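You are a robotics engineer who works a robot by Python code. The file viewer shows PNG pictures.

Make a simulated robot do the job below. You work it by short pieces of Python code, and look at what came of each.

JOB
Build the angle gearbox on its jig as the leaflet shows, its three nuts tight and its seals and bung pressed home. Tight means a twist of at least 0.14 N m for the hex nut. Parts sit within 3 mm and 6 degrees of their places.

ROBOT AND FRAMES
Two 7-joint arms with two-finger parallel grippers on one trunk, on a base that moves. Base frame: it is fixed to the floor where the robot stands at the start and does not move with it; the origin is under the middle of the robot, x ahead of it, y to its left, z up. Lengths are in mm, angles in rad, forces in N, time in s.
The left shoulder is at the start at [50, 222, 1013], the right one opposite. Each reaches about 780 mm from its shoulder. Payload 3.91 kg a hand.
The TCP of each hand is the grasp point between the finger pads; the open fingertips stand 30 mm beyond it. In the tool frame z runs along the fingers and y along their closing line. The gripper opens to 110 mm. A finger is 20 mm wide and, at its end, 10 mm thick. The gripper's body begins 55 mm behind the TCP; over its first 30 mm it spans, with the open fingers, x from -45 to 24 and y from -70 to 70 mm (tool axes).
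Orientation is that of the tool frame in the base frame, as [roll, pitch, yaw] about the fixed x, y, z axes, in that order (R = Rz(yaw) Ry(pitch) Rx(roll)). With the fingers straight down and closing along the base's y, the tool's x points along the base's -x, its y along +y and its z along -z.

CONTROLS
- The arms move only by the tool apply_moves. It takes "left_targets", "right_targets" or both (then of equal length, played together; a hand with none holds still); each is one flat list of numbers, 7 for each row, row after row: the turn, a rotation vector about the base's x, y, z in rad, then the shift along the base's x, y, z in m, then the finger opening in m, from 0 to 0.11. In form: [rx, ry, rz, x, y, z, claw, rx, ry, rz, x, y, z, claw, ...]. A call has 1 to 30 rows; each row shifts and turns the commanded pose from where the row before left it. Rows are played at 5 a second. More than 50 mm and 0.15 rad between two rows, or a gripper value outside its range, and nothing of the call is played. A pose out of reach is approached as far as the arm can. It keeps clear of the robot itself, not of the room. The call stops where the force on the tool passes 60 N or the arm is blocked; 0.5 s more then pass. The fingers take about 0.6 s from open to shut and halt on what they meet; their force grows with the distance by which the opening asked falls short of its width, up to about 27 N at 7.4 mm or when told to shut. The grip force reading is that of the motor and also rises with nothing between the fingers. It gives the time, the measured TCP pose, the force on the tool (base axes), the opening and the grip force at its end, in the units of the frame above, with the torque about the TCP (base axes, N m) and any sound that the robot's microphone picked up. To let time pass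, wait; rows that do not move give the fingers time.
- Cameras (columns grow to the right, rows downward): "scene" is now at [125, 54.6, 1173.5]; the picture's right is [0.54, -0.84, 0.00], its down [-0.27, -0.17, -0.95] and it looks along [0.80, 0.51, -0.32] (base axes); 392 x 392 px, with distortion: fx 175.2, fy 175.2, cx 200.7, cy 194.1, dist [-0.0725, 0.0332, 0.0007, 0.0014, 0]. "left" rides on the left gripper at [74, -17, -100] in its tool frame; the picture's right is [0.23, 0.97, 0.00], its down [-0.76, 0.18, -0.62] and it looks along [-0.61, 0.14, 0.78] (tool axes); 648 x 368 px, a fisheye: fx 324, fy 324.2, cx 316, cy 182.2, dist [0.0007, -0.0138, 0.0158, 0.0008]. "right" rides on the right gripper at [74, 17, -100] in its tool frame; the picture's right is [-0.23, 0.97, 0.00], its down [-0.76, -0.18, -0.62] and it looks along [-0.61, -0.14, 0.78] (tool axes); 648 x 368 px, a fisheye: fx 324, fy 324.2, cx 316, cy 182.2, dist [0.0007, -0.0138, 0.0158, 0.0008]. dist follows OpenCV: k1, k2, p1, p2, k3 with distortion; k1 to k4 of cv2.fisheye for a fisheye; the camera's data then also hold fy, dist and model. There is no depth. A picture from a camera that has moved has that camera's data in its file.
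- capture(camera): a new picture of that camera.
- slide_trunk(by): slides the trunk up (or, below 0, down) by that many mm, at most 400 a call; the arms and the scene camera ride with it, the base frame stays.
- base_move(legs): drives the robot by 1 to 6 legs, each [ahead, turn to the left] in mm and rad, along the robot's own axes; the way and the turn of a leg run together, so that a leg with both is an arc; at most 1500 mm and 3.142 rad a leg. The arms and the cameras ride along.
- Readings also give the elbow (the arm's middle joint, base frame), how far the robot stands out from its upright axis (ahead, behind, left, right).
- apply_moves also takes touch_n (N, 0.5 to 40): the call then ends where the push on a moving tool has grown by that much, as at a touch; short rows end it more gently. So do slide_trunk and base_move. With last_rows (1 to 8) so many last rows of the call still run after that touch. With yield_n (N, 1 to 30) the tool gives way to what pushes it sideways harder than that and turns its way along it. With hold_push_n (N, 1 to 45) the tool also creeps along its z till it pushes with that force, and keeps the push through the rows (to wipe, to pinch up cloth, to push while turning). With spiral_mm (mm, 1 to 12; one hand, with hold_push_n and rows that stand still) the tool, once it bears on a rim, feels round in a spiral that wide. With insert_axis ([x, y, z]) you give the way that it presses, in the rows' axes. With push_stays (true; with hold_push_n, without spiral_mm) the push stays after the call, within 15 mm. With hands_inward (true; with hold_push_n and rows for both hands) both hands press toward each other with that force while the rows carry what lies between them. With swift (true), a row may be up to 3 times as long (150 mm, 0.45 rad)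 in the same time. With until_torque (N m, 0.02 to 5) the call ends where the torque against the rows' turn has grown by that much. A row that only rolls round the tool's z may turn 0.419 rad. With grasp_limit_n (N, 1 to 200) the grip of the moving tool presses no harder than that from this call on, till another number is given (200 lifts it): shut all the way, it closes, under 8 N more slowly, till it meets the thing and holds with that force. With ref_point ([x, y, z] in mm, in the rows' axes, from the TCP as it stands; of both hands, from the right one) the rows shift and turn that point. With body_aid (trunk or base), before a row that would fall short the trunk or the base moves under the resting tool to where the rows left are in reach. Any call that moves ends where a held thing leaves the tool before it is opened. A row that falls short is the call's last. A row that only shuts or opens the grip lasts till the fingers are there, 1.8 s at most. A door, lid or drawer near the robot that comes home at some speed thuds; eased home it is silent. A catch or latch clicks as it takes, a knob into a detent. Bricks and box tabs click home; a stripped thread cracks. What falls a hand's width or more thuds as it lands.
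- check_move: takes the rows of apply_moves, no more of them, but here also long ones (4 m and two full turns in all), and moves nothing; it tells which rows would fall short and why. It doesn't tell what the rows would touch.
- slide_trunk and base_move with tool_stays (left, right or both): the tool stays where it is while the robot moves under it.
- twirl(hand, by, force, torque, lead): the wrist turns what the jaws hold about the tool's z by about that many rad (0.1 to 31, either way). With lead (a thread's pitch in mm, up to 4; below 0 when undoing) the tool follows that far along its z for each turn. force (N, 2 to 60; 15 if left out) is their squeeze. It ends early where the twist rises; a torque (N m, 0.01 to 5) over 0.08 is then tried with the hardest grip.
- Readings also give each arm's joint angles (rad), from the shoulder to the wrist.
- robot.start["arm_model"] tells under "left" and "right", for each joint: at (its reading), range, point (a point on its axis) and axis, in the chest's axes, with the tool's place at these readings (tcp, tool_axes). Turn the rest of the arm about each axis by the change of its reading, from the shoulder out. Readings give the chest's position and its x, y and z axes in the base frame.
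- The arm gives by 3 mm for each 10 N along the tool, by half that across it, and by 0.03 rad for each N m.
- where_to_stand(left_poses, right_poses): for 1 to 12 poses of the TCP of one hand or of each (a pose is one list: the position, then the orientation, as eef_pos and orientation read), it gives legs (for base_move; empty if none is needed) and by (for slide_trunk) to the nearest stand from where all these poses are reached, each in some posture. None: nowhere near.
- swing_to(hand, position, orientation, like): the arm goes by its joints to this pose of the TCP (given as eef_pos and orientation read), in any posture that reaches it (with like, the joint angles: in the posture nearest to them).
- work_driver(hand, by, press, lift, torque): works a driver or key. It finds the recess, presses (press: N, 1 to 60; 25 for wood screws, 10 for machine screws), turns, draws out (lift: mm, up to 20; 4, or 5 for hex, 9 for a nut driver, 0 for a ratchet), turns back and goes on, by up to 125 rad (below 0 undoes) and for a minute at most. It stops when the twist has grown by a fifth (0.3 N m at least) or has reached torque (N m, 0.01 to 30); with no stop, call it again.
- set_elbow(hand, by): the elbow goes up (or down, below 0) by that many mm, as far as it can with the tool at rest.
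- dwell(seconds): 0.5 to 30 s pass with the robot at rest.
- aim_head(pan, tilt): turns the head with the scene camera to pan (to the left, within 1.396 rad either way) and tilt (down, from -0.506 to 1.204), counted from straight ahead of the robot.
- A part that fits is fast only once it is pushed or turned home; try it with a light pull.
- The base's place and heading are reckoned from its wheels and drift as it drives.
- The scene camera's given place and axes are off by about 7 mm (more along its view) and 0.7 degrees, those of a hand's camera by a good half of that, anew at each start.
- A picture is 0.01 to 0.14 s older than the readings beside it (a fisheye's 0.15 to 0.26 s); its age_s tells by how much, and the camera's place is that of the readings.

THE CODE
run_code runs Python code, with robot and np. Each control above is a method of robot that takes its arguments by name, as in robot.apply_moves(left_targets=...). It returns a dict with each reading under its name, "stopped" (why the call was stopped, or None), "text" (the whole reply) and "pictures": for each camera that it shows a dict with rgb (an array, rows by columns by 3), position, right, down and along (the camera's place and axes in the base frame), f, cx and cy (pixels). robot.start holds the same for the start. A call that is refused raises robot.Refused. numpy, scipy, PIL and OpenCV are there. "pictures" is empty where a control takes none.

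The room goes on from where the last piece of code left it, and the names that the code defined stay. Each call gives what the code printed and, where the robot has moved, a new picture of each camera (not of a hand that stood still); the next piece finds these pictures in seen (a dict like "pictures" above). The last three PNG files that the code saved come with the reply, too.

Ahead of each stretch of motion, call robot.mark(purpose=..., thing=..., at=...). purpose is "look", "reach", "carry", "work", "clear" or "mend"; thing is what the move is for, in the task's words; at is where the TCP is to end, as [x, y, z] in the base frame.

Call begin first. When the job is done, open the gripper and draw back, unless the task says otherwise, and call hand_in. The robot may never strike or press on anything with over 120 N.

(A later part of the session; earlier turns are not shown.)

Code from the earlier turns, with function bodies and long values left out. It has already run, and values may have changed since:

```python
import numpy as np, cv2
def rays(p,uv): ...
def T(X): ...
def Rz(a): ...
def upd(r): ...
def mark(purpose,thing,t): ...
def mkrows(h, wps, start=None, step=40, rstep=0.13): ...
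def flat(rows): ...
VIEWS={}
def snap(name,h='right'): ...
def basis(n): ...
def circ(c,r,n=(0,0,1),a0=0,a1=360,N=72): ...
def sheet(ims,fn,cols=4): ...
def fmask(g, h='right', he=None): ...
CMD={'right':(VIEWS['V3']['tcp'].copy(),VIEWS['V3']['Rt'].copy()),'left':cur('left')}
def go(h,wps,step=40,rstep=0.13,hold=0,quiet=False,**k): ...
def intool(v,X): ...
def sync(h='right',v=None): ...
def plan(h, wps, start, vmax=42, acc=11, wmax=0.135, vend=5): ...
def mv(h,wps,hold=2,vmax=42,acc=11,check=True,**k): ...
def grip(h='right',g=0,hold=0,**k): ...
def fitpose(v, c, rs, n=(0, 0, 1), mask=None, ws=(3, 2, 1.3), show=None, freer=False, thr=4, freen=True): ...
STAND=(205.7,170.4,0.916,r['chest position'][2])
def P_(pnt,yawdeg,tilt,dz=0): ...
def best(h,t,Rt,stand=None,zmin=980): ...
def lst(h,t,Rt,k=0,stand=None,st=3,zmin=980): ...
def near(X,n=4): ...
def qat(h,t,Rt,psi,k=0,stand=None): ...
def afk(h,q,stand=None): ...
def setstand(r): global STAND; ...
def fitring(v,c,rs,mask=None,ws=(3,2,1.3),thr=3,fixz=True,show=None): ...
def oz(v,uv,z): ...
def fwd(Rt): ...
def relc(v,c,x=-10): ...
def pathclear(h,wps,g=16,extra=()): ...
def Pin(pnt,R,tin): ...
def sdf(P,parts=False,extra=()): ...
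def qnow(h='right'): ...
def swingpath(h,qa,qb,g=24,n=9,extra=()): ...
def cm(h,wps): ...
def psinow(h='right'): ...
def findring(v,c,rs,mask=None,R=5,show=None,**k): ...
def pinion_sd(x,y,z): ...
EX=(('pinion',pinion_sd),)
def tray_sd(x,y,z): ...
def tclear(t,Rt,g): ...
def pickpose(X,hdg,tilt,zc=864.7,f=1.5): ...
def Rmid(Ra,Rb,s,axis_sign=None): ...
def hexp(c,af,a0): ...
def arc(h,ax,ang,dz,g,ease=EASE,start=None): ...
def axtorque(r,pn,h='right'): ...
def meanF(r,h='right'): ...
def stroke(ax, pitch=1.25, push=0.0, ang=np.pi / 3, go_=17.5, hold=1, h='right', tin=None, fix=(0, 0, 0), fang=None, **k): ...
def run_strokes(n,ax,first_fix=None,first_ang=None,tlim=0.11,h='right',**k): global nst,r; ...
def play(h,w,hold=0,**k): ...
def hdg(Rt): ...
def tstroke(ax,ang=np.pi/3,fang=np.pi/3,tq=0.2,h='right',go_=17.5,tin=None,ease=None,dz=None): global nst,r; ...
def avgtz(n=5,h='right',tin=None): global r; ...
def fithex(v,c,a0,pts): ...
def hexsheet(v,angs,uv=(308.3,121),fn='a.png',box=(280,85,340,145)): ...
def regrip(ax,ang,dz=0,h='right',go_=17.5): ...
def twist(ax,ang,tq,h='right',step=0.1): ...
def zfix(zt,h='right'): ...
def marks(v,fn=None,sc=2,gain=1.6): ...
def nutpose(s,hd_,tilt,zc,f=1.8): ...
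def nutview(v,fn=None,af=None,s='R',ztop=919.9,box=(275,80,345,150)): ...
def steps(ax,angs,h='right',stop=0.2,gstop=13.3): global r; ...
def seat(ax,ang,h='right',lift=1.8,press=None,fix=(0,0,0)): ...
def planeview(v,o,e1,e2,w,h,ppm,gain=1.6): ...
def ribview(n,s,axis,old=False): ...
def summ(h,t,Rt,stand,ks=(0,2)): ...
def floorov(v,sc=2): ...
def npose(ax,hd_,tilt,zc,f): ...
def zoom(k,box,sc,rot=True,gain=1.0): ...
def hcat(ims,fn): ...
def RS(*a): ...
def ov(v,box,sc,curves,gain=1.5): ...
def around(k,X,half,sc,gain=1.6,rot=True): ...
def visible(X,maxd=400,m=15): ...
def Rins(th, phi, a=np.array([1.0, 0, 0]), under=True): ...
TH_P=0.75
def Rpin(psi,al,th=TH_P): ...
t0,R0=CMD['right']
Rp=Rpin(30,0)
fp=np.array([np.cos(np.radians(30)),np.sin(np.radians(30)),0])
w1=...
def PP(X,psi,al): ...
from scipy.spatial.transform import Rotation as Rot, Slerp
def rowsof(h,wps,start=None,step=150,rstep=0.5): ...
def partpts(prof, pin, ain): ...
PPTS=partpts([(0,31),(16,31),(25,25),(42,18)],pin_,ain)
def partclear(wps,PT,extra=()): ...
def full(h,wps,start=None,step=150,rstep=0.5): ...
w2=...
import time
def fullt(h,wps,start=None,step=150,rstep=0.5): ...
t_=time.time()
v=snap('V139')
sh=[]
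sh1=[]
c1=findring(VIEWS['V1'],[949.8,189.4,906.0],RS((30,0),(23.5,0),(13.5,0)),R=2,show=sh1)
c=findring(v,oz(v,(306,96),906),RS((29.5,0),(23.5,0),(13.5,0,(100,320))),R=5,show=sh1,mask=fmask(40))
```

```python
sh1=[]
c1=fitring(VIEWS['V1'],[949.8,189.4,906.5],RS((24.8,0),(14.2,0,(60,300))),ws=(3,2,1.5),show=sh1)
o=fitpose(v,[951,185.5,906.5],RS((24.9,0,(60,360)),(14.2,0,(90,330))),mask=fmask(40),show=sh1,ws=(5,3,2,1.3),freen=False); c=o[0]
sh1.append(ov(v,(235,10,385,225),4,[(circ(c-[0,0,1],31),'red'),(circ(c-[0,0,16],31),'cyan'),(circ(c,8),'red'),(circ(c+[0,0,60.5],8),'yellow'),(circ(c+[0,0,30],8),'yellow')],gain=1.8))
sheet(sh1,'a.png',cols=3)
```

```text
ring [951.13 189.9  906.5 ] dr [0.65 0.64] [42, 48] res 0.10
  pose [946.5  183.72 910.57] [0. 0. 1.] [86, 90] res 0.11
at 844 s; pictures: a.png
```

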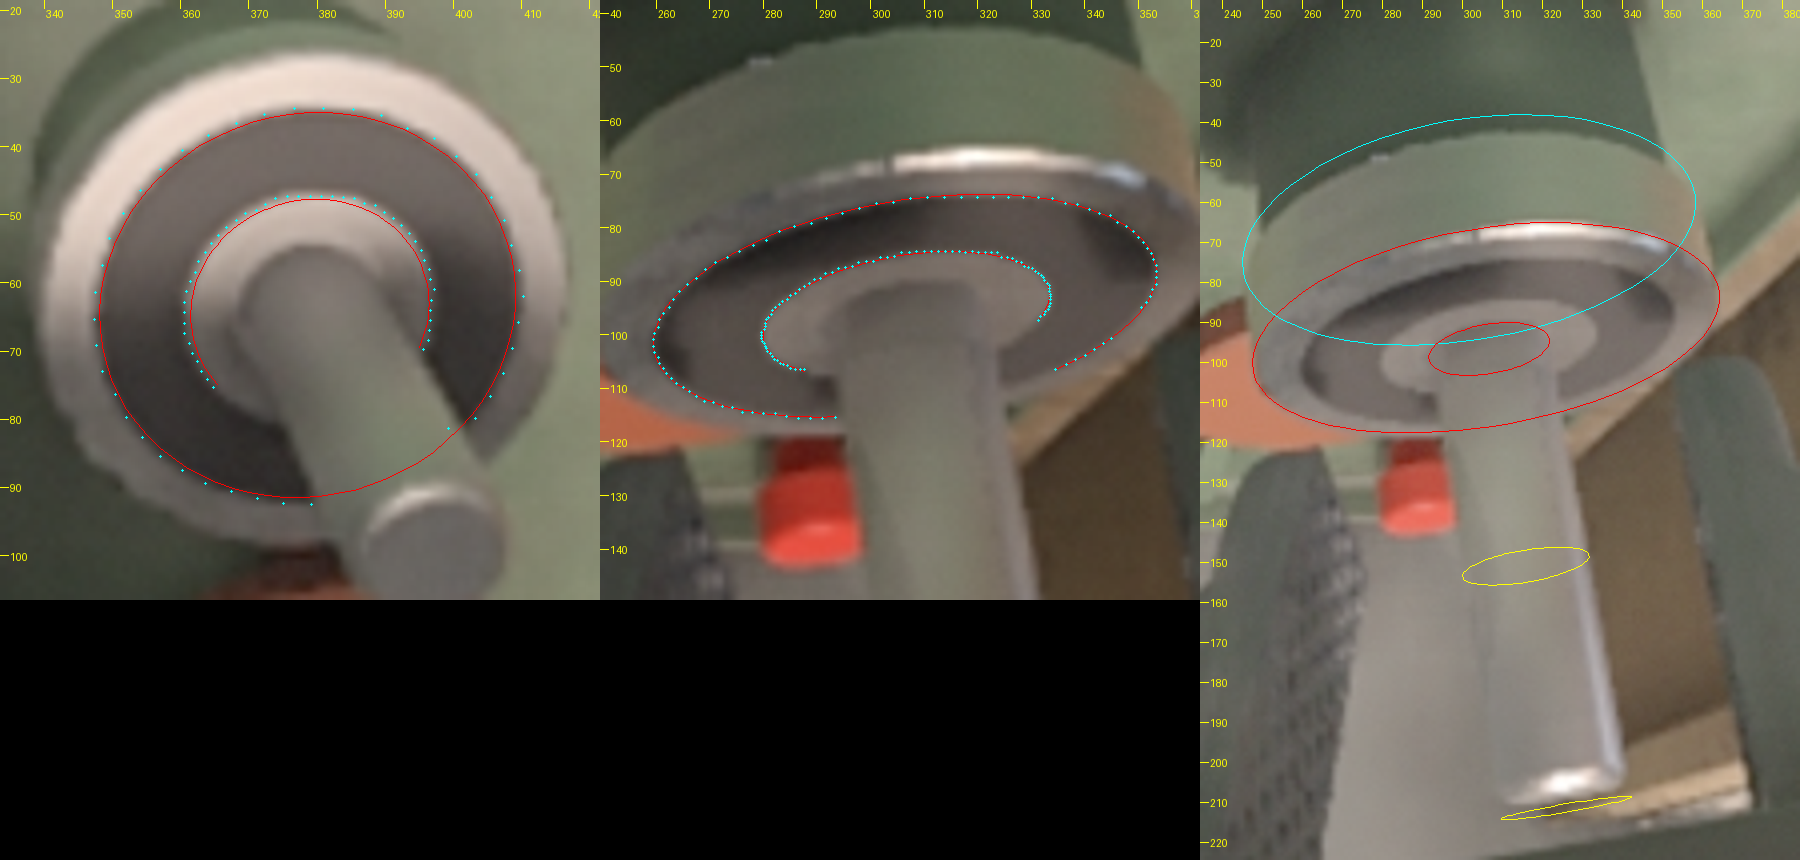

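```python
PR=RS((25.3,0,(60,360)),(14.7,0,(90,330)))
o=fitpose(v,[949.5,185.5,909],PR,mask=fmask(40),freen=False); cP=o[0]
rg=findring(v,oz(v,(159,108),877),RS((30.5,0),(25.5,0)),R=6,show=sh); print(rg)
sync('right',v)
tpick=P_(cP+[0,0,12]+2.6*fp,30,TH_P)[0]
mark('reach','pinion',tpick)
r=mv('right',[(tpick,Rp,28)],hold=2)
v=snap('V140'); print(v['tcp']-tpick)
sh1=[]
o=fitpose(v,cP,PR,mask=fmask(28),freen=False,show=sh1); print(relc(v,o[0],x=10)); sheet(sh1+sh[-1:],'a.png',cols=2)
```

```text
pose [949.56 185.   909.12] [0. 0. 1.] [86, 90] res 0.20
  ring [1030.01   99.39  877.  ] dr [0.81 0.77] [17, 29] res 0.14
[1030.007   99.391  877.   ]
[845.0] right pos [939.8 178.9 949. ] z [ 0.593  0.337 -0.732] y [-0.497  0.868 -0.003] F [0.3 0.6 0.6] Tq [-0.02 -0.01  0.04] gap 27.8 grip 0.0 stop None
   q [1.353, 1.515, -1.801, 1.574, 0.909, -0.517, 0.916] elbow [ 663.  -86. 1212.] right_mean force: [-0.07, 0.27, -0.59] | right joints allow a turn about the tool's z of: [2.094, -3.84]
   meas-cmd [-0.9 -1.  -0.5] [-3. -2. -3.]
[-0.228 -0.077 -0.8  ]
  pose [949.26 184.96 908.2 ] [0. 0. 1.] [90, 90] res 0.19
corner [951.68 186.14 920.33] fwd -2.69 lat 0.23 dz -12.13
[ -2.422  -1.18  -12.133]
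at 845 s; pictures: scene, right, a.png
```

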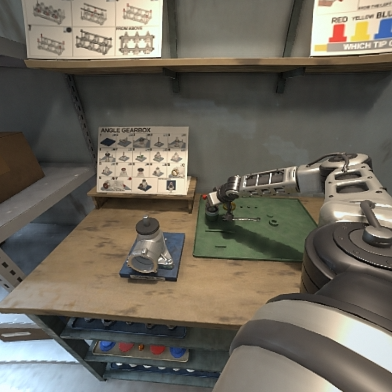

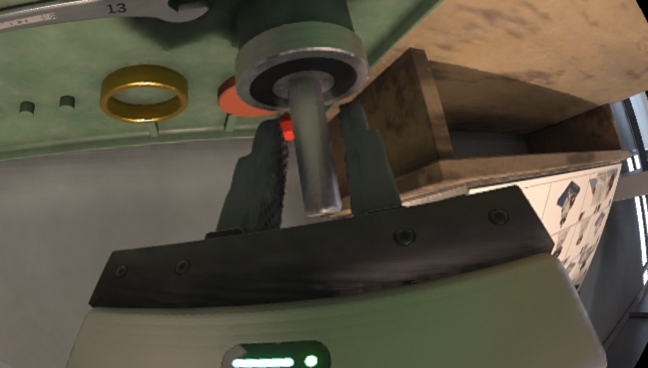

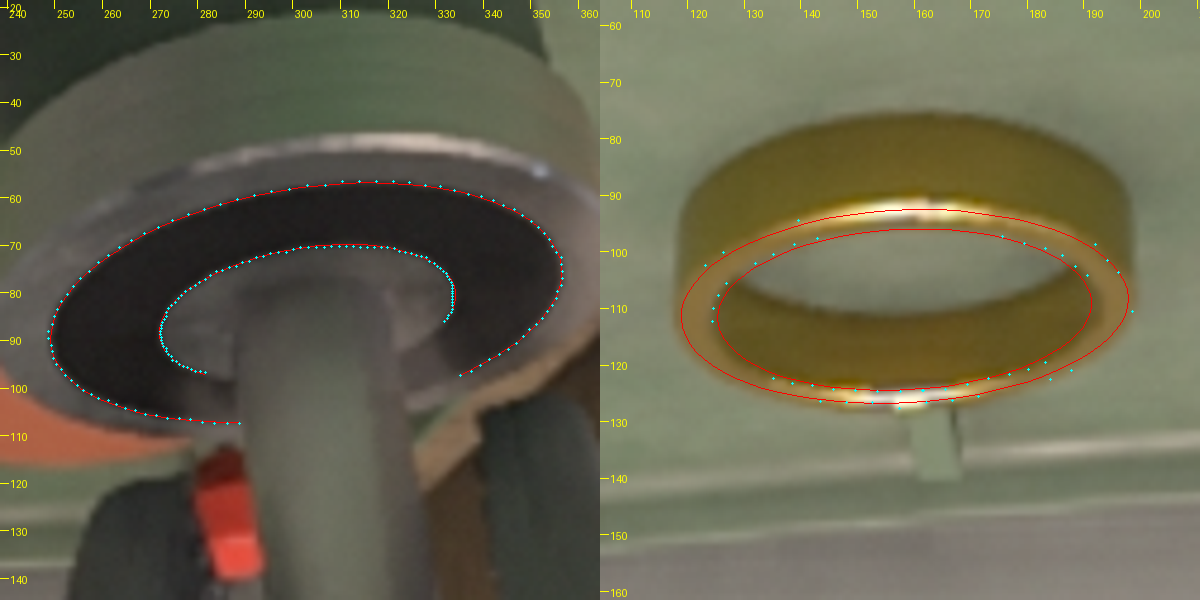

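```python
cP=o[0]; pin_=intool(v,cP); pin_[1]=0; print(pin_)
sync('right',v); t0,R0=CMD['right']
r=grip('right',0,hold=1)
mark('carry','pinion',t0+[0,0,52])
r=mv('right',[(t0+[0,0,52],R0,0)],hold=3,vmax=25)
v=snap('V141')
sh1=[]
cb=v['tcp']+v['Rt']@pin_
o=fitpose(v,cb,PR,mask=fmask(15),show=sh1); print(cb,o); 
hcat([sh1[0],zoom(v,(220,0,390,120),5,gain=2)],'a.png')
```

```text
[20.246  0.    36.53 ]
[845.7] right pos [939.6 179.2 948.9] z [ 0.592  0.338 -0.732] y [-0.498  0.867 -0.003] F [-1.1  1.5 -0.1] Tq [ 0.03 -0.01  0.09] gap 15.6 grip 26.7 stop None
   q [1.353, 1.515, -1.801, 1.574, 0.913, -0.515, 0.915] elbow [ 663.  -86. 1212.] right_mean force: [-0.18, 0.49, -0.04] | right joints allow a turn about the tool's z of: [2.094, -3.84]
   meas-cmd [-0.9 -0.6  0.2] [ 0.  2. -1.]
[847.2] right pos [ 941.1  178.6 1001.1] z [ 0.591  0.339 -0.732] y [-0.5    0.866 -0.003] F [ 0.7  0.2 -5.5] Tq [-0.03  0.06  0.04] gap 15.7 grip 27.3 stop None
   q [1.424, 1.581, -1.7, 1.646, 1.047, -0.661, 0.749] elbow [ 655. -103. 1217.] right_mean force: [0.2, -0.07, -4.62] | right joints allow a turn about the tool's z of: [2.269, -3.665]
   meas-cmd [ 0.6 -1.3  0.4] [-0.  3.  1.]
  pose [949.98 183.83 960.59] [-0.001  0.003  1.   ] [90, 90] res 0.11
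[949.396 183.64  960.546] (array([949.98 , 183.833, 960.593]), array([-0.001,  0.003,  1.   ]))
at 847 s; pictures: scene, right, a.png
```

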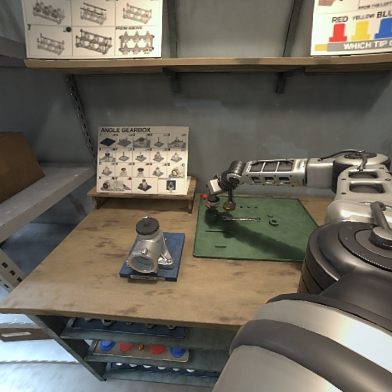

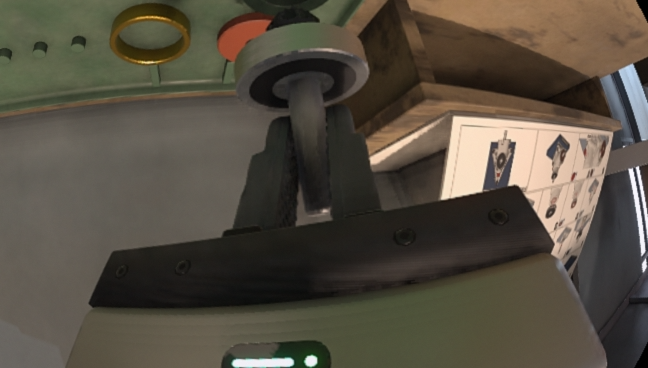

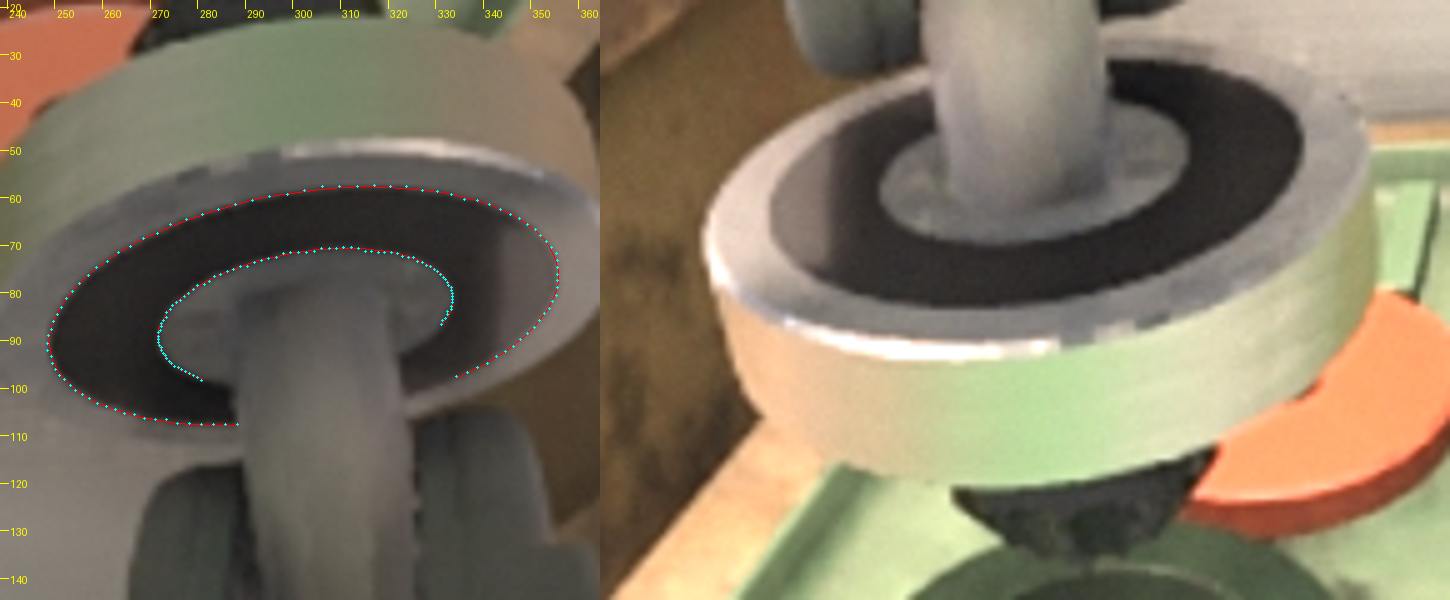

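```python
cb=o[0]; pin_=intool(v,cb); pin_[1]=0; ain=v['Rt'].T@(-o[1]); print(pin_,ain)
im=ov(v,(225,0,380,110),8,[(circ(cb-[0,0,1],31.4),'red'),(circ(cb-[0,0,16],31.4),'cyan'),(circ(cb-[0,0,41],12),'yellow'),(circ(cb-[0,0,37],16),'magenta'),(circ(cb-[0,0,28],21),'lime')],gain=3); im.save('a.png')
# port mouth from the latest views
for k in ('V93','V95','V122'):
    vv=VIEWS[k]
sh=[]
sc=robot.capture(camera='scene')['pictures']['scene']
hcat([zoom(sc,(110,200,200,290),8,rot=False,gain=1.3)],'b.png')
```

```text
[19.773  0.    36.907] [ 0.682 -0.001  0.731]
at 847 s; pictures: a.png, b.png
```

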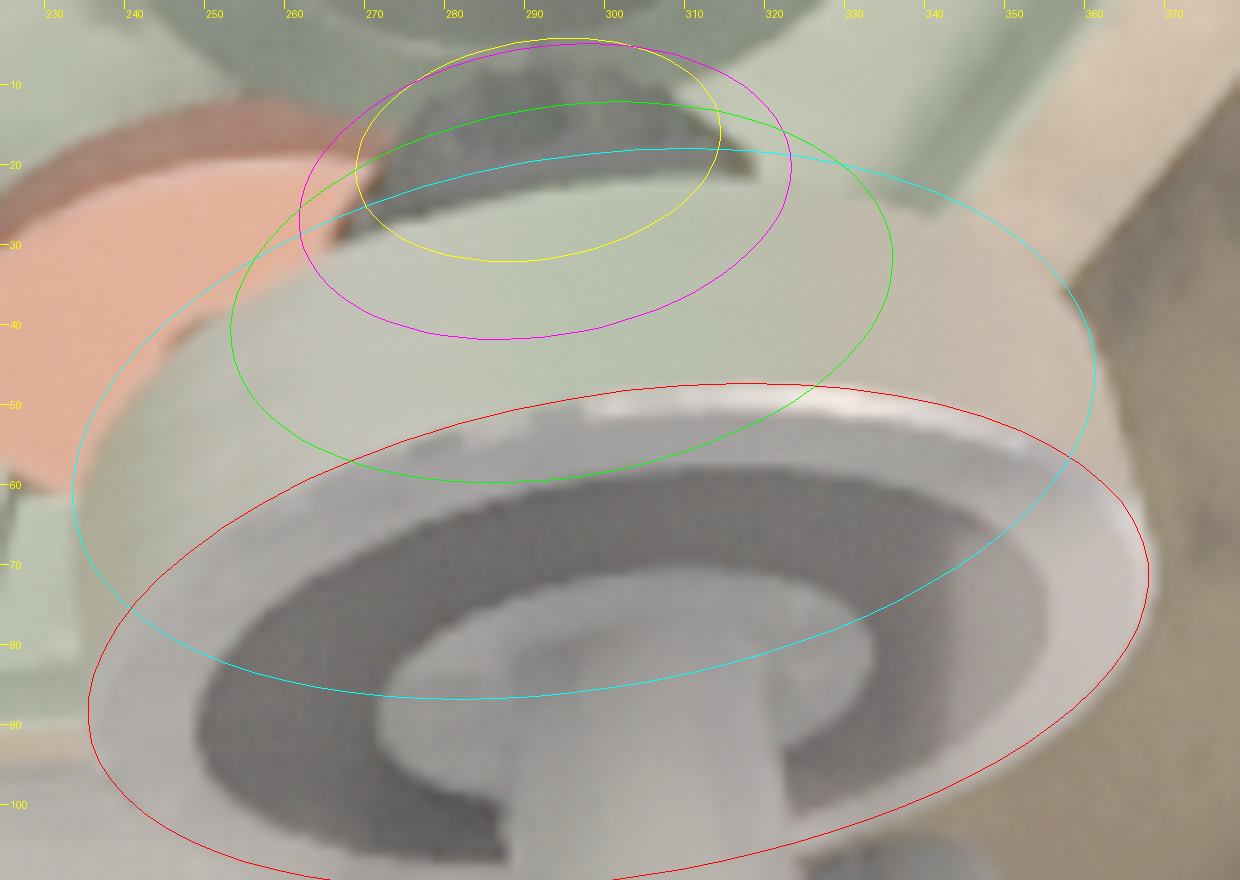

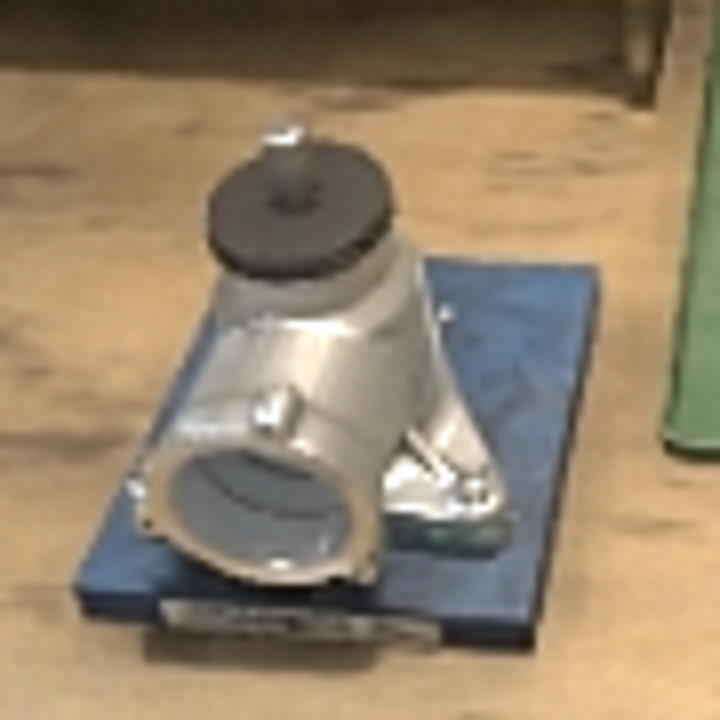

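```python
sync('right',v)
PPTS=partpts([(0,31.5),(15,31.5),(28,19),(42,12)],pin_,ain)
cands={}
for nm,mid in dict(a=[PP([610,280,962],76,-90),PP([573,335,958],88,-90)],b=[PP([605,290,962],78,-90),PP([572,340,957],89,-90)],c=[PP([612,280,962],78,-90),PP([573,325,958],88,-90)],d=[PP([600,295,960],78,-90),PP([570,340,957],87,-90)]).items():
    ww=[PP([880,200,985],48,-38),PP([745,240,970],66,-78)]+mid+[PP([570,382,954],90,-90)]
    pl=plan('right',ww,CMD['right'],vmax=32,acc=7)
    partclear([CMD['right']]+ww,PPTS,EX); print(nm,len(pl),str(fullt('right',ww+[PP([642,382,953],90,-90)],step=45,rstep=0.149))[:170]); cands[nm]=ww
    try: print(str(fullt('right',pl,step=150,rstep=0.5))[:170])
    except Exception as e: print(e)
```

```text
part clear [-8.9, 31.3, 31.2, 3.7, 6.7]
a 24 (21, 'every row is in reach')
(24, 'every row is in reach')
part clear [-8.9, 31.3, 23.3, 2.5, 7.9]
b 24 (20, 'every row is in reach')
(24, 'every row is in reach')
part clear [-8.9, 31.3, 30.8, 8.8, 7.1]
c 24 (21, "right hand would fall short: row 16, 17 (row 16: the arm would meet the robot's body; short by 16.0 mm and 0.052 rad; another posture of the arm reaches the last po
(24, "right hand would fall short: row 19, 20 (row 19: the arm would meet the robot's body; short by 21.0 mm and 0.07 rad; another posture of the arm reaches the last pos
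part clear [-8.9, 31.3, 18.6, 4.0, 9.5]
d 24 (20, 'every row is in reach')
(24, 'every row is in reach')
at 847 s; pictures: scene
```

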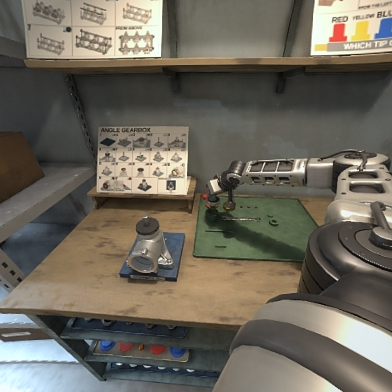

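```python
rng=np.random.default_rng(1)
def pcl(wps,PT):
    m=1e9
    for a,b in zip(wps[:-1],wps[1:]):
        sl=Slerp([0,1],Rot.from_matrix([a[1],b[1]]))
        for s in np.linspace(0,1,8):
            m=min(m,np.min(sdf((1-s)*np.array(a[0])+s*np.array(b[0])+PT@sl(s).as_matrix().T)))
    return m
res=[]; t_=time.time()
while time.time()-t_<40:
    p1=[rng.uniform(585,640),rng.uniform(255,310),rng.uniform(930,985),rng.uniform(55,82),-rng.uniform(80,100)]
    p2=[rng.uniform(560,585),rng.uniform(315,350),rng.uniform(925,985),rng.uniform(65,92),-rng.uniform(80,100)]
    ww=[PP([880,200,985],48,-38),PP([745,240,970],62,-78),PP(p1[:3],*p1[3:]),PP(p2[:3],*p2[3:]),PP([567,382,954],90,-90)]
    m=pcl(ww[1:],PPTS)
    if m<8.5: continue
    pl=plan('right',ww,CMD['right'],vmax=32,acc=7)
    ok='every row' in fullt('right',pl)[1]
    res.append((ok,round(m,1),np.round(p1),np.round(p2)))
print(len(res),sum(x[0] for x in res))
for x in sorted([x for x in res if x[0]],key=lambda x:-x[1])[:12]: print(x)
```

```text
68 30
(True, np.float64(12.7), array([593., 282., 979.,  66., -92.]), array([561., 339., 980.,  87., -98.]))
(True, np.float64(12.7), array([638., 260., 947.,  74., -81.]), array([561., 317., 977.,  74., -86.]))
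(True, np.float64(12.7), array([595., 300., 974.,  64., -87.]), array([563., 331., 932.,  80., -92.]))
(True, np.float64(12.7), array([597., 300., 964.,  69., -87.]), array([563., 331., 984.,  81., -92.]))
(True, np.float64(12.7), array([597., 271., 960.,  66., -93.]), array([566., 331., 925.,  84., -97.]))
(True, np.float64(12.7), array([589., 291., 938.,  61., -97.]), array([562., 341., 928.,  79., -92.]))
(True, np.float64(12.7), array([614., 256., 975.,  65., -89.]), array([564., 329., 952.,  81., -81.]))
(True, np.float64(12.6), array([614., 301., 978.,  65., -93.]), array([563., 317., 971.,  71., -88.]))
(True, np.float64(12.5), array([597., 263., 984.,  55., -87.]), array([561., 337., 928.,  67., -82.]))
(True, np.float64(12.4), array([632., 263., 941.,  72., -85.]), array([565., 328., 926.,  77., -81.]))
(True, np.float64(12.4), array([630., 257., 960.,  56., -90.]), array([562., 335., 930.,  67., -99.]))
(True, np.float64(12.4), array([613., 257., 967.,  64., -98.]), array([563., 318., 949.,  69., -91.]))
at 847 s; pictures: scene
```

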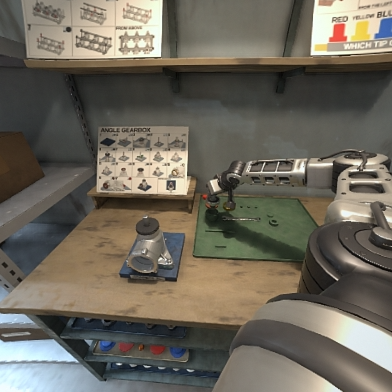

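```python
ww=[PP([880,200,985],48,-38),PP([745,240,972],62,-78),PP([605,285,970],66,-90),PP([563,330,966],77,-90),PP([568,382,955],90,-90)]
print(pcl(ww[1:],PPTS)); pathclear('right',ww,16,())
pl=plan('right',ww,CMD['right'],vmax=32,acc=7); o=fullt('right',pl); print(o)
assert 'every row' in o[1]
mark('carry','pinion',ww[-1][0])
r=mv('right',ww,hold=4,vmax=32,acc=7)
v=snap('V142')
```

```text
11.747400363717475
clear [(113.2, 'bench', 'f1'), (61.5, 'port', 'bump'), (38.8, 'port', 'f1'), (46.0, 'bench', 'body'), (35.0, 'bench', 'body')]
(24, 'every row is in reach')
[853.1] right pos [528.6 370.6 954.5] z [ 0.735  0.679 -0.003] y [-0.001 -0.004 -1.   ] F [ 0.5  0.2 -5. ] Tq [-0.02  0.23  0.02] gap 15.7 grip 26.5 stop None
   q [0.244, 0.618, -1.379, 2.119, -1.218, -1.555, 0.021] elbow [576.  24. 983.] right_mean force: [0.22, 0.41, -5.32] | right joints allow a turn about the tool's z of: [2.967, -3.142]
   meas-cmd [ 1.1 -0.7 -0.5] [-4.  1. -4.]
at 853 s; pictures: scene, right
```

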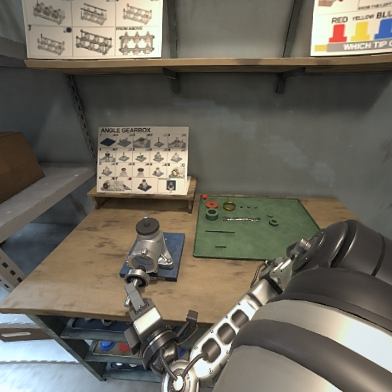

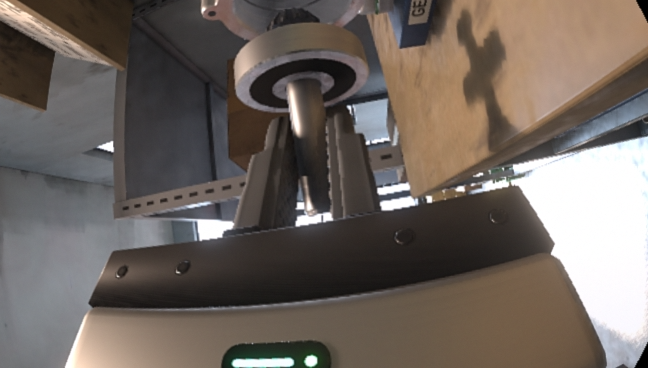

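```python
sh1=[]
cb=v['tcp']+v['Rt']@pin_; nb=-(v['Rt']@ain)
PRf=RS((25.3,0),(14.7,0))
o=fitpose(v,cb,PRf,n=nb,mask=fmask(15),show=sh1); print(cb,nb,o)
UX=np.array([1.,0,0]); print(basis(-UX))
pm=np.array([620.7,381.3,952.8])
def lugs(pm,rr=44.5): return [(circ(pm+rr*np.array([0,np.sin(a),np.cos(a)]),2.5,UX),'lime') for a in (0,2*np.pi/3,-2*np.pi/3)]
sh1.append(ov(v,(190,0,400,80),6,[(circ(pm,33,UX),'red'),(circ(pm,41,UX),'yellow')]+lugs(pm),gain=1.5))
sh1[0].save('a.png'); sh1[1].save('b.png')
zoom(v,(190,0,400,80),6,rot=False,gain=1.5).save('c.png')
```

```text
pose [568.18 381.21 954.98] [-1.     0.005  0.002] [80, 75] res 0.10
[568.22  381.116 954.855] [-1.     0.003  0.001] (array([568.183, 381.208, 954.982]), array([-1.   ,  0.005,  0.002]))
(array([ 0.,  0., -1.]), array([ 0., -1.,  0.]))
at 853 s; pictures: a.png, b.png, c.png
```

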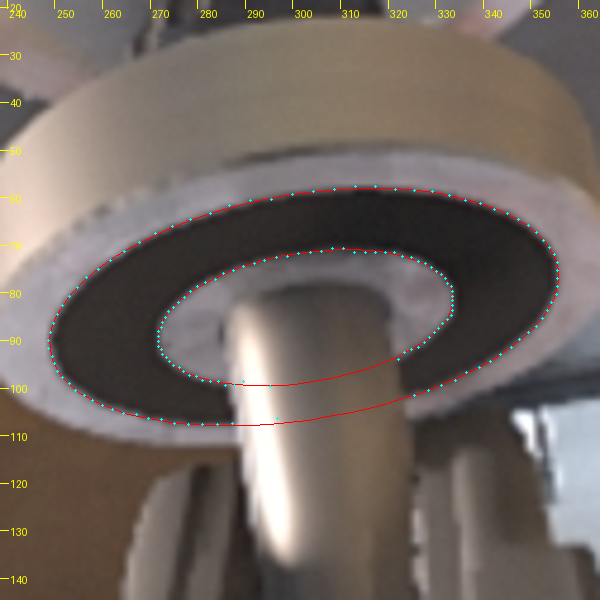

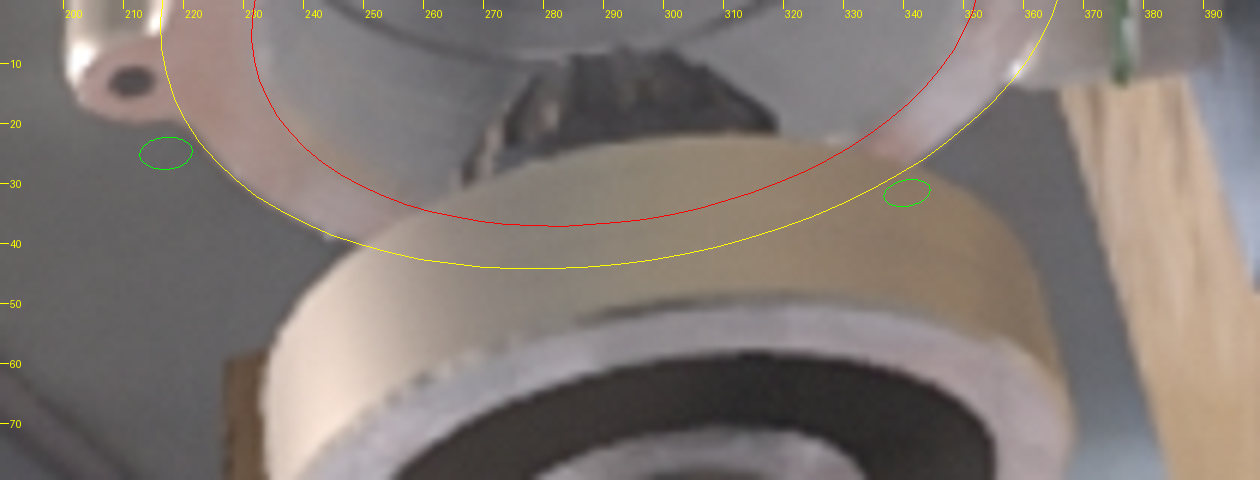

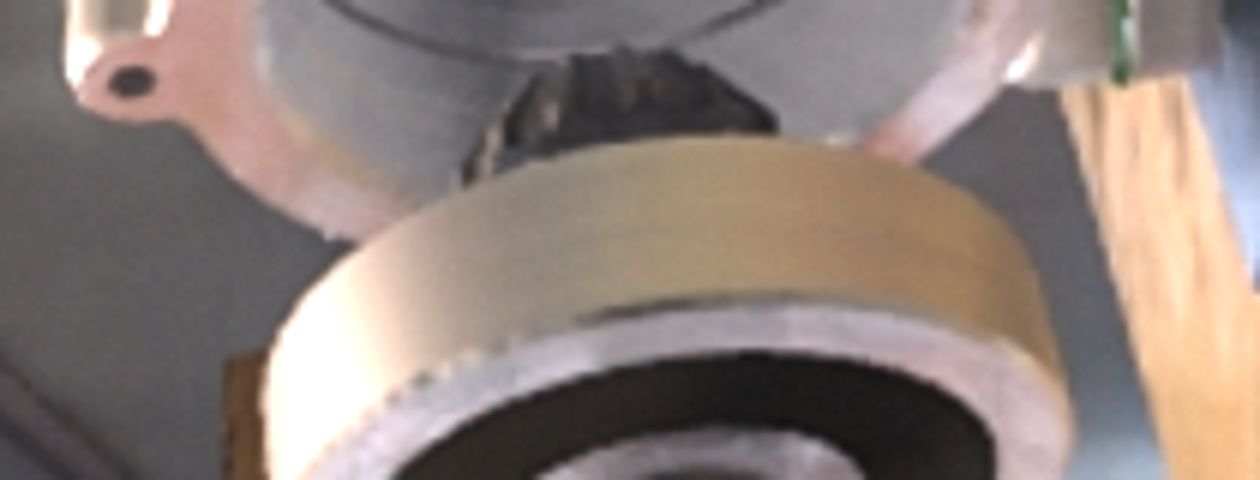

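```python
pin_=intool(v,o[0]); ain=-(v['Rt'].T@o[1]); print(pin_,ain)
sync('right',v)
Rin=Rz(0.008)@Rpin(90,-90)
Rin=Rot.align_vectors([np.array([np.cos(0.008),np.sin(0.008),0])],[Rin@ain])[0].as_matrix()@Rin
mark('carry','pinion',Pin([642,381.5,952.8],Rin,pin_))
r=mv('right',[(Pin([597.5,381.1,952.8],Rin,pin_),Rin,0)],hold=3,vmax=15,acc=6)
v=snap('V143')
sh1=[]
cb=v['tcp']+v['Rt']@pin_; nb=-(v['Rt']@ain)
o=fitpose(v,cb,PRf,n=nb,mask=fmask(15),show=sh1); print(cb,nb,o)
ov(v,(190,0,400,120),6,[(circ(pm,33,UX),'red'),(circ(pm,41,UX),'yellow'),(circ(cb+15*UX,31.4,UX),'cyan')],gain=1.5).save('a.png')
zoom(v,(190,0,400,120),6,rot=False,gain=1.5).save('c.png')
```

```text
[19.681 -0.127 36.942] [0.683 0.001 0.73 ]
[854.4] right pos [556.2 368.4 952.8] z [0.723 0.691 0.002] y [-0.     0.003 -1.   ] F [ 0.2 -0.8 -4.7] Tq [-0.04  0.2  -0.02] gap 15.7 grip 26.6 stop None
   q [0.265, 0.703, -1.344, 2.119, -1.171, -1.487, 0.087] elbow [593.   9. 994.] right_mean force: [0.07, -0.01, -5.02] | right joints allow a turn about the tool's z of: [2.967, -3.316]
   meas-cmd [-1.  -1.5  0.2] [3. 1. 3.]
  pose [596.99 381.3  953.09] [-1.    -0.011  0.001] [80, 75] res 0.11
[596.914 381.134 953.086] [-1.    -0.011  0.   ] (array([596.99 , 381.301, 953.09 ]), array([-1.   , -0.011,  0.001]))
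at 854 s; pictures: scene, right, a.png, c.png
```

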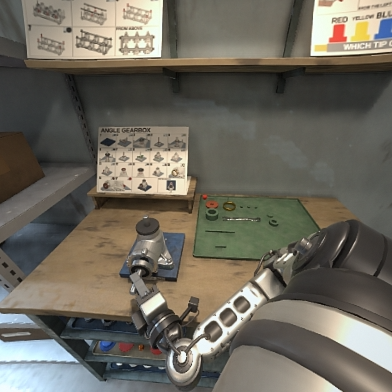

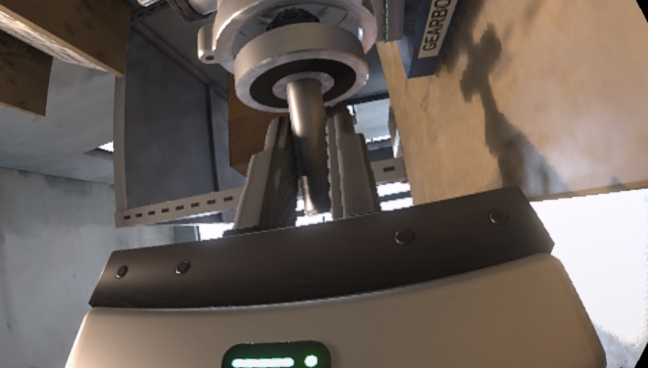

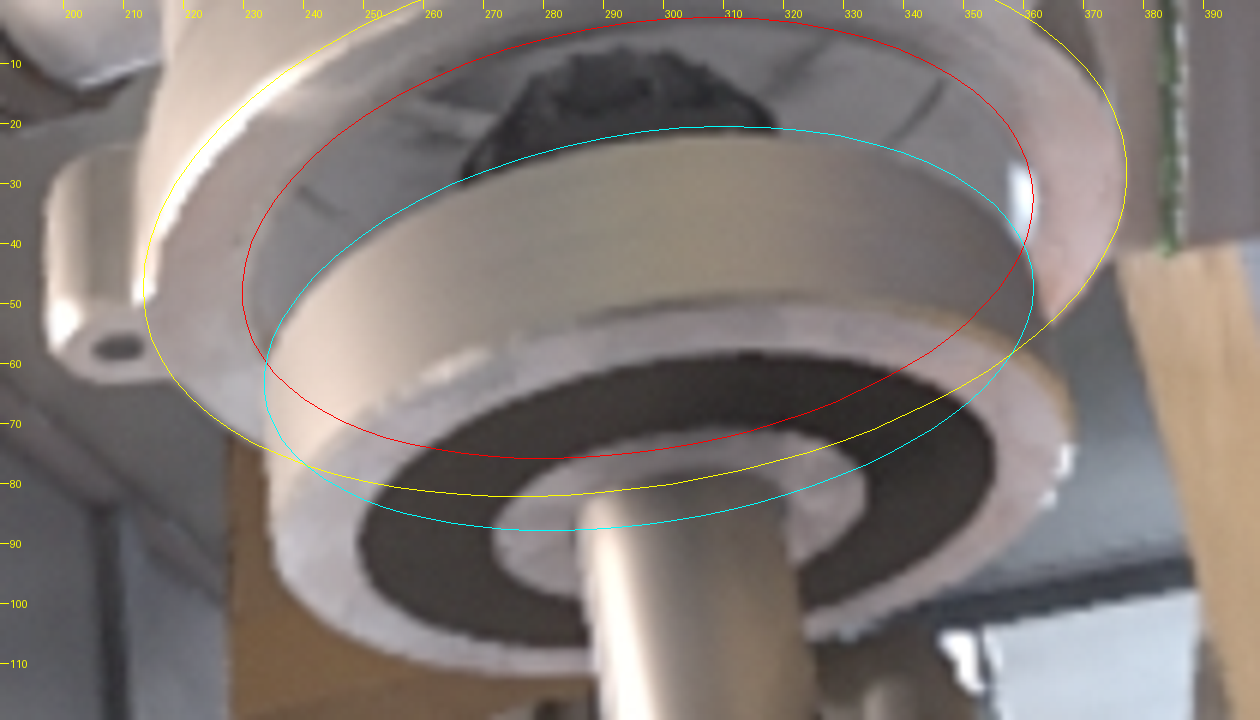

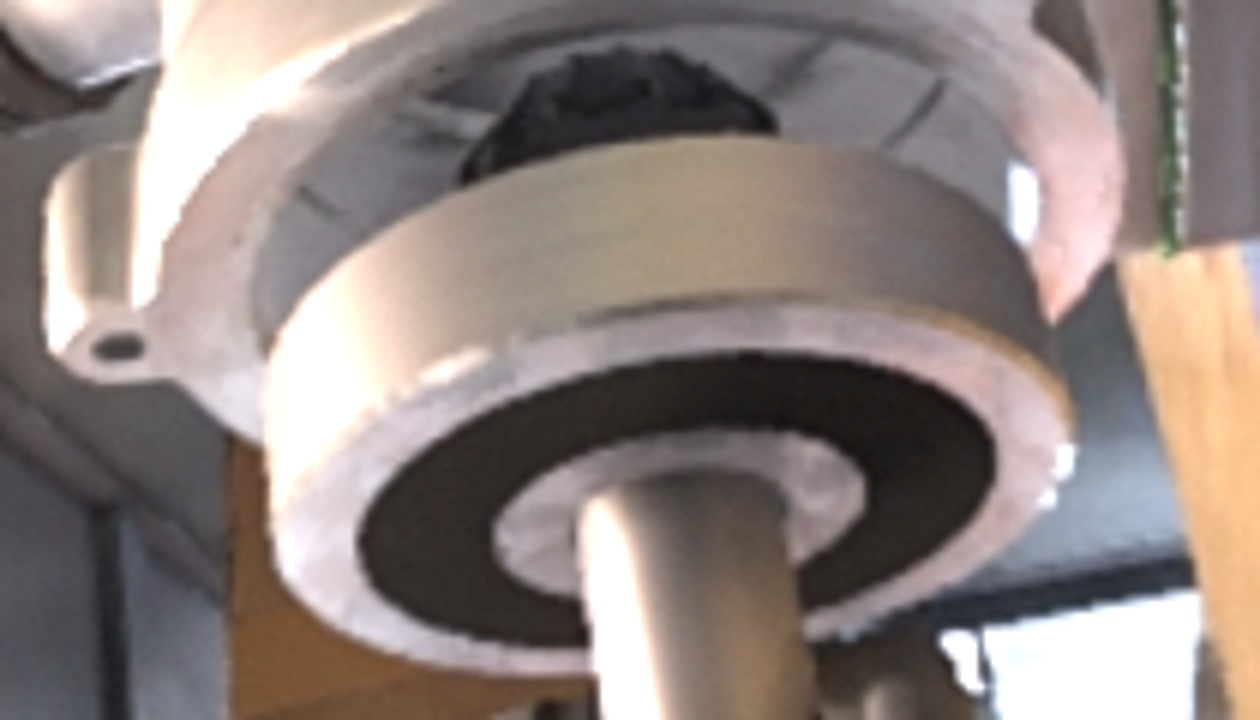

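```python
vv=VIEWS['V142']
for uv in ((275,10),(255,5),(310,6)):
    d=T(rays(vv,np.array([uv],float))[0]); p=T(np.array(vv['position']))
    ts=np.linspace(100,260,1601); P=p+ts[:,None]*d; rr=np.hypot(P[:,1]-381.5,P[:,2]-952.8); i=np.where((rr[:-1]<31.9)&(rr[1:]>=31.9))[0]; print('shoulder u',P[i,0])
pin_=intool(v,o[0]); sync('right',v); Rin=CMD['right'][1]
AX=np.array([np.cos(0.008),np.sin(0.008),0]); pm=np.array([620.7,381.4,953.0])
w=[(Pin(pm+AX*s,Rin,pin_),Rin,0) for s in (-16,0,26)]
r=go('right',w,step=3,hold=2,touch_n=5)
r=robot.dwell(seconds=0.5); upd(r); print(meanF(r))
v=snap('V144'); cb=v['tcp']+v['Rt']@pin_; print(cb)
```

```text
shoulder u [642.939]
shoulder u [643.656]
shoulder u [641.686]
[858.6] right pos [605.8 371.4 952.3] z [ 0.724  0.689 -0.   ] y [-0. -0. -1.] F [-2.   1.  -7.1] Tq [-0.12  0.23 -0.19] gap 15.7 grip 27.2 stop None
   q [0.304, 0.805, -1.276, 2.094, -1.086, -1.393, 0.168] elbow [ 614.   -1. 1018.] right_mean force: [-2.86, -0.94, -6.73] | right joints allow a turn about the tool's z of: [2.967, -3.665] | heard: snap
   meas-cmd [-0.5  1.3 -0.5] [-3.  1. -2.]
[-2.829  0.095 -6.73 ]
[645.906 383.342 952.586]
at 859 s; pictures: scene, right
```

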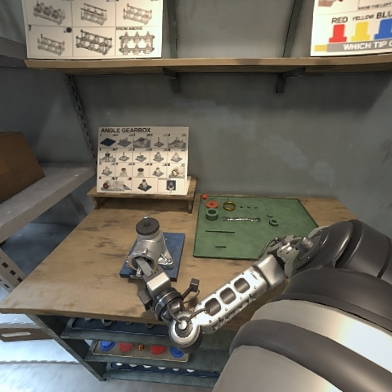

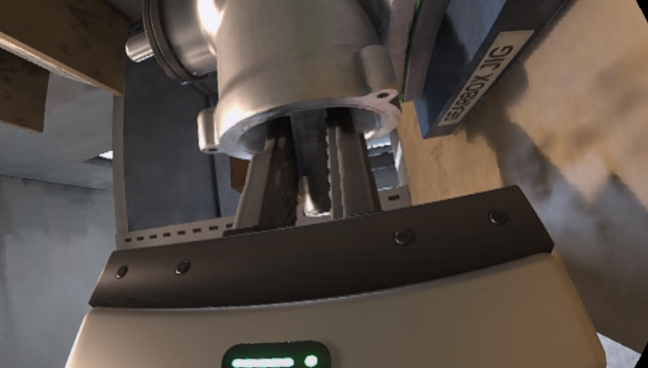

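```python
sh1=[]
print(basis(UX))
def mouthov(v,pm,box,sc=5,extra=()):
    return ov(v,box,sc,[(circ(pm,33,UX),'red'),(circ(pm,41,UX),'yellow')]+list(extra),gain=1.4)
e=cb-58.5*AX
ims=[mouthov(v,pm+AX*s+[0,dv,0],(190,60,410,230),4,[(circ(e,7.5,UX),'cyan')]) for s,dv in ((0,0),(2.5,1))]
sheet(ims,'a.png',cols=2)
zoom(v,(190,60,410,230),6,rot=False,gain=1.5).save('c.png')
```

```text
(array([0., 0., 1.]), array([ 0., -1.,  0.]))
at 859 s; pictures: a.png, c.png
```

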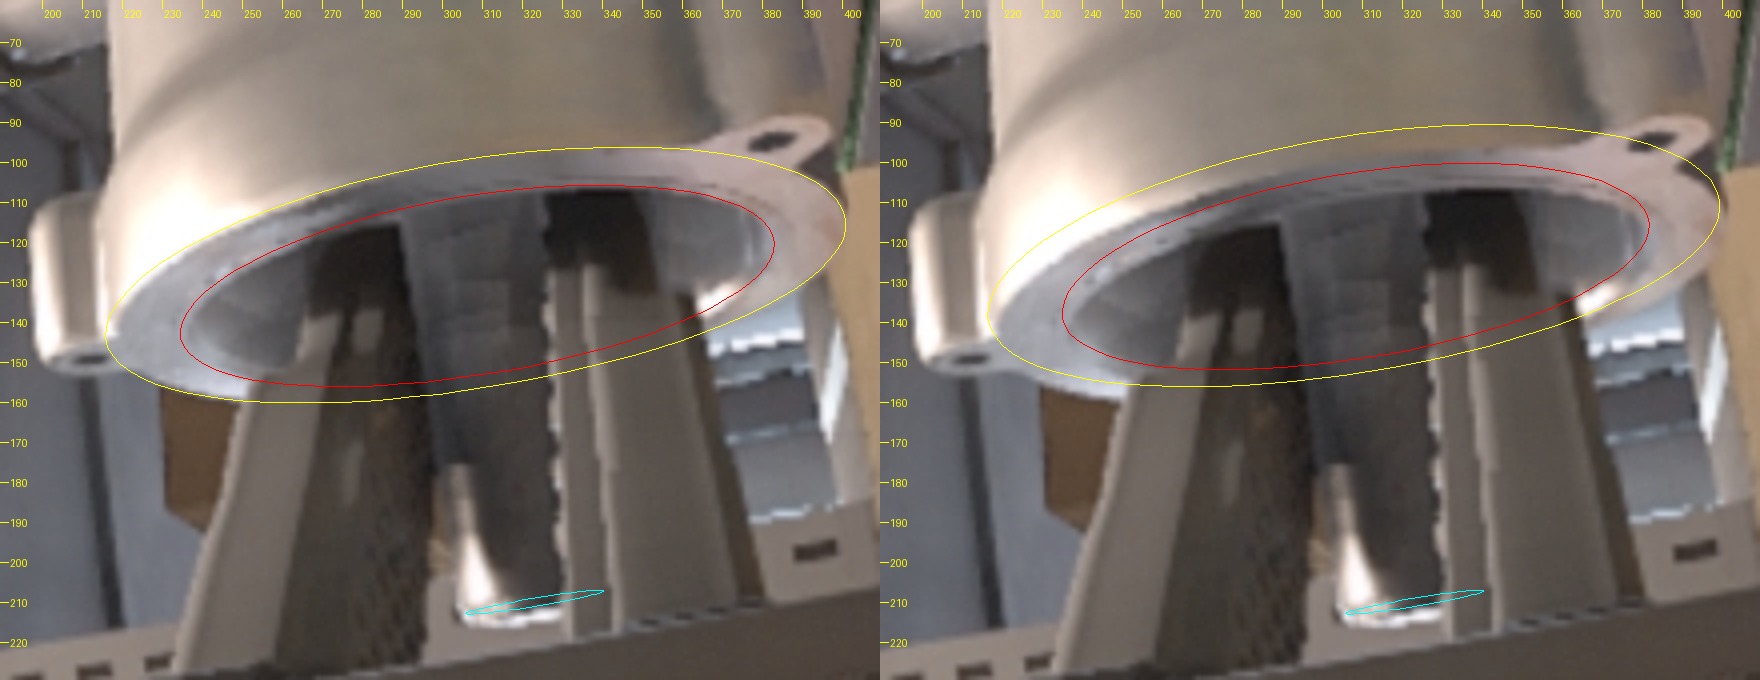

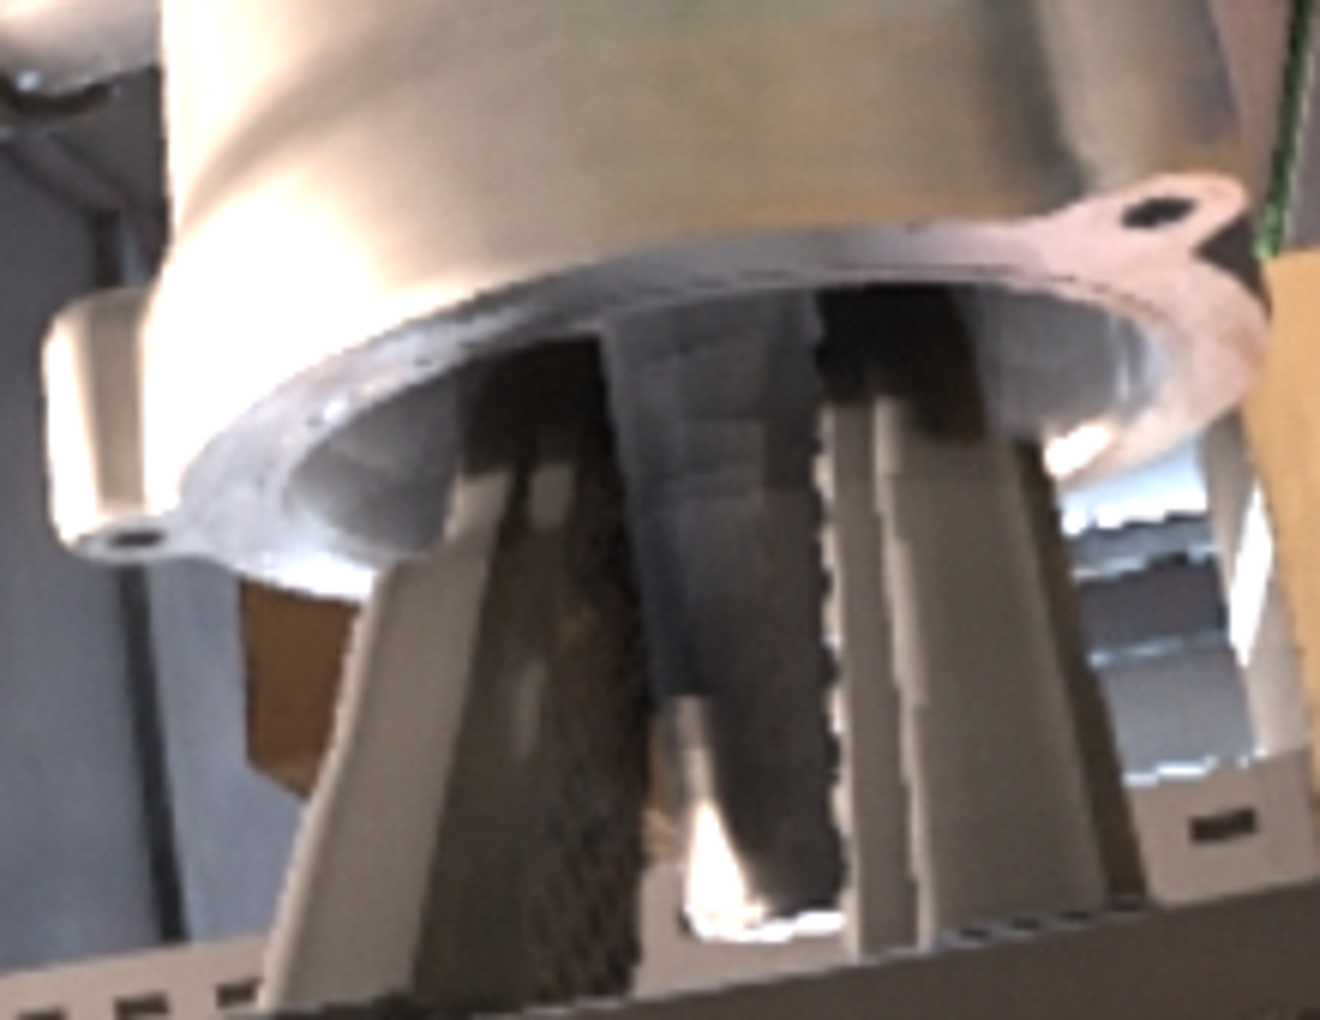

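```python
t0,R0=CMD['right']
mark('work','pinion',t0+AX*1.5)
r=go('right',[(t0+AX*1.5,R0,0)],hold=3)
va=snap('V145'); print(va['tcp']+va['Rt']@pin_)
r=go('right',[(t0-AX*2.5+[0,0.5,0],R0,0)],hold=3)
v=snap('V146'); print(v['tcp']+v['Rt']@pin_)
a=VIEWS['V144']['rgb'].astype(float); 
hcat([zoom(k,(190,80,410,230),3,rot=False,gain=1.5) for k in ('V144','V145','V146')],'c.png')
```

```text
[860.0] right pos [605.9 371.3 952.3] z [ 0.724  0.689 -0.   ] y [-0. -0. -1.] F [-5.7 -0.7 -6.7] Tq [-0.06  0.18 -0.13] gap 15.7 grip 26.7 stop None
   q [0.304, 0.806, -1.276, 2.094, -1.086, -1.391, 0.169] elbow [ 614.   -4. 1016.] right_mean force: [-4.81, -2.13, -7.54] | right joints allow a turn about the tool's z of: [2.967, -3.665]
   meas-cmd [-1.9  1.1 -0.5] [-3.  1. -2.]
[645.989 383.265 952.571]
[860.9] right pos [605.9 371.3 952.3] z [0.724 0.689 0.002] y [ 0.001  0.001 -1.   ] F [ 2.  -2.8 -4.4] Tq [-0.18  0.28  0.01] gap 15.7 grip 26.8 stop None
   q [0.304, 0.805, -1.276, 2.093, -1.087, -1.391, 0.168] elbow [ 613.    1. 1016.] right_mean force: [1.41, -2.39, -4.72] | right joints allow a turn about the tool's z of: [2.967, -3.665]
   meas-cmd [ 2.1  0.7 -0.5] [-1. -1. -2.]
[646.005 383.251 952.602]
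at 861 s; pictures: scene, c.png
```

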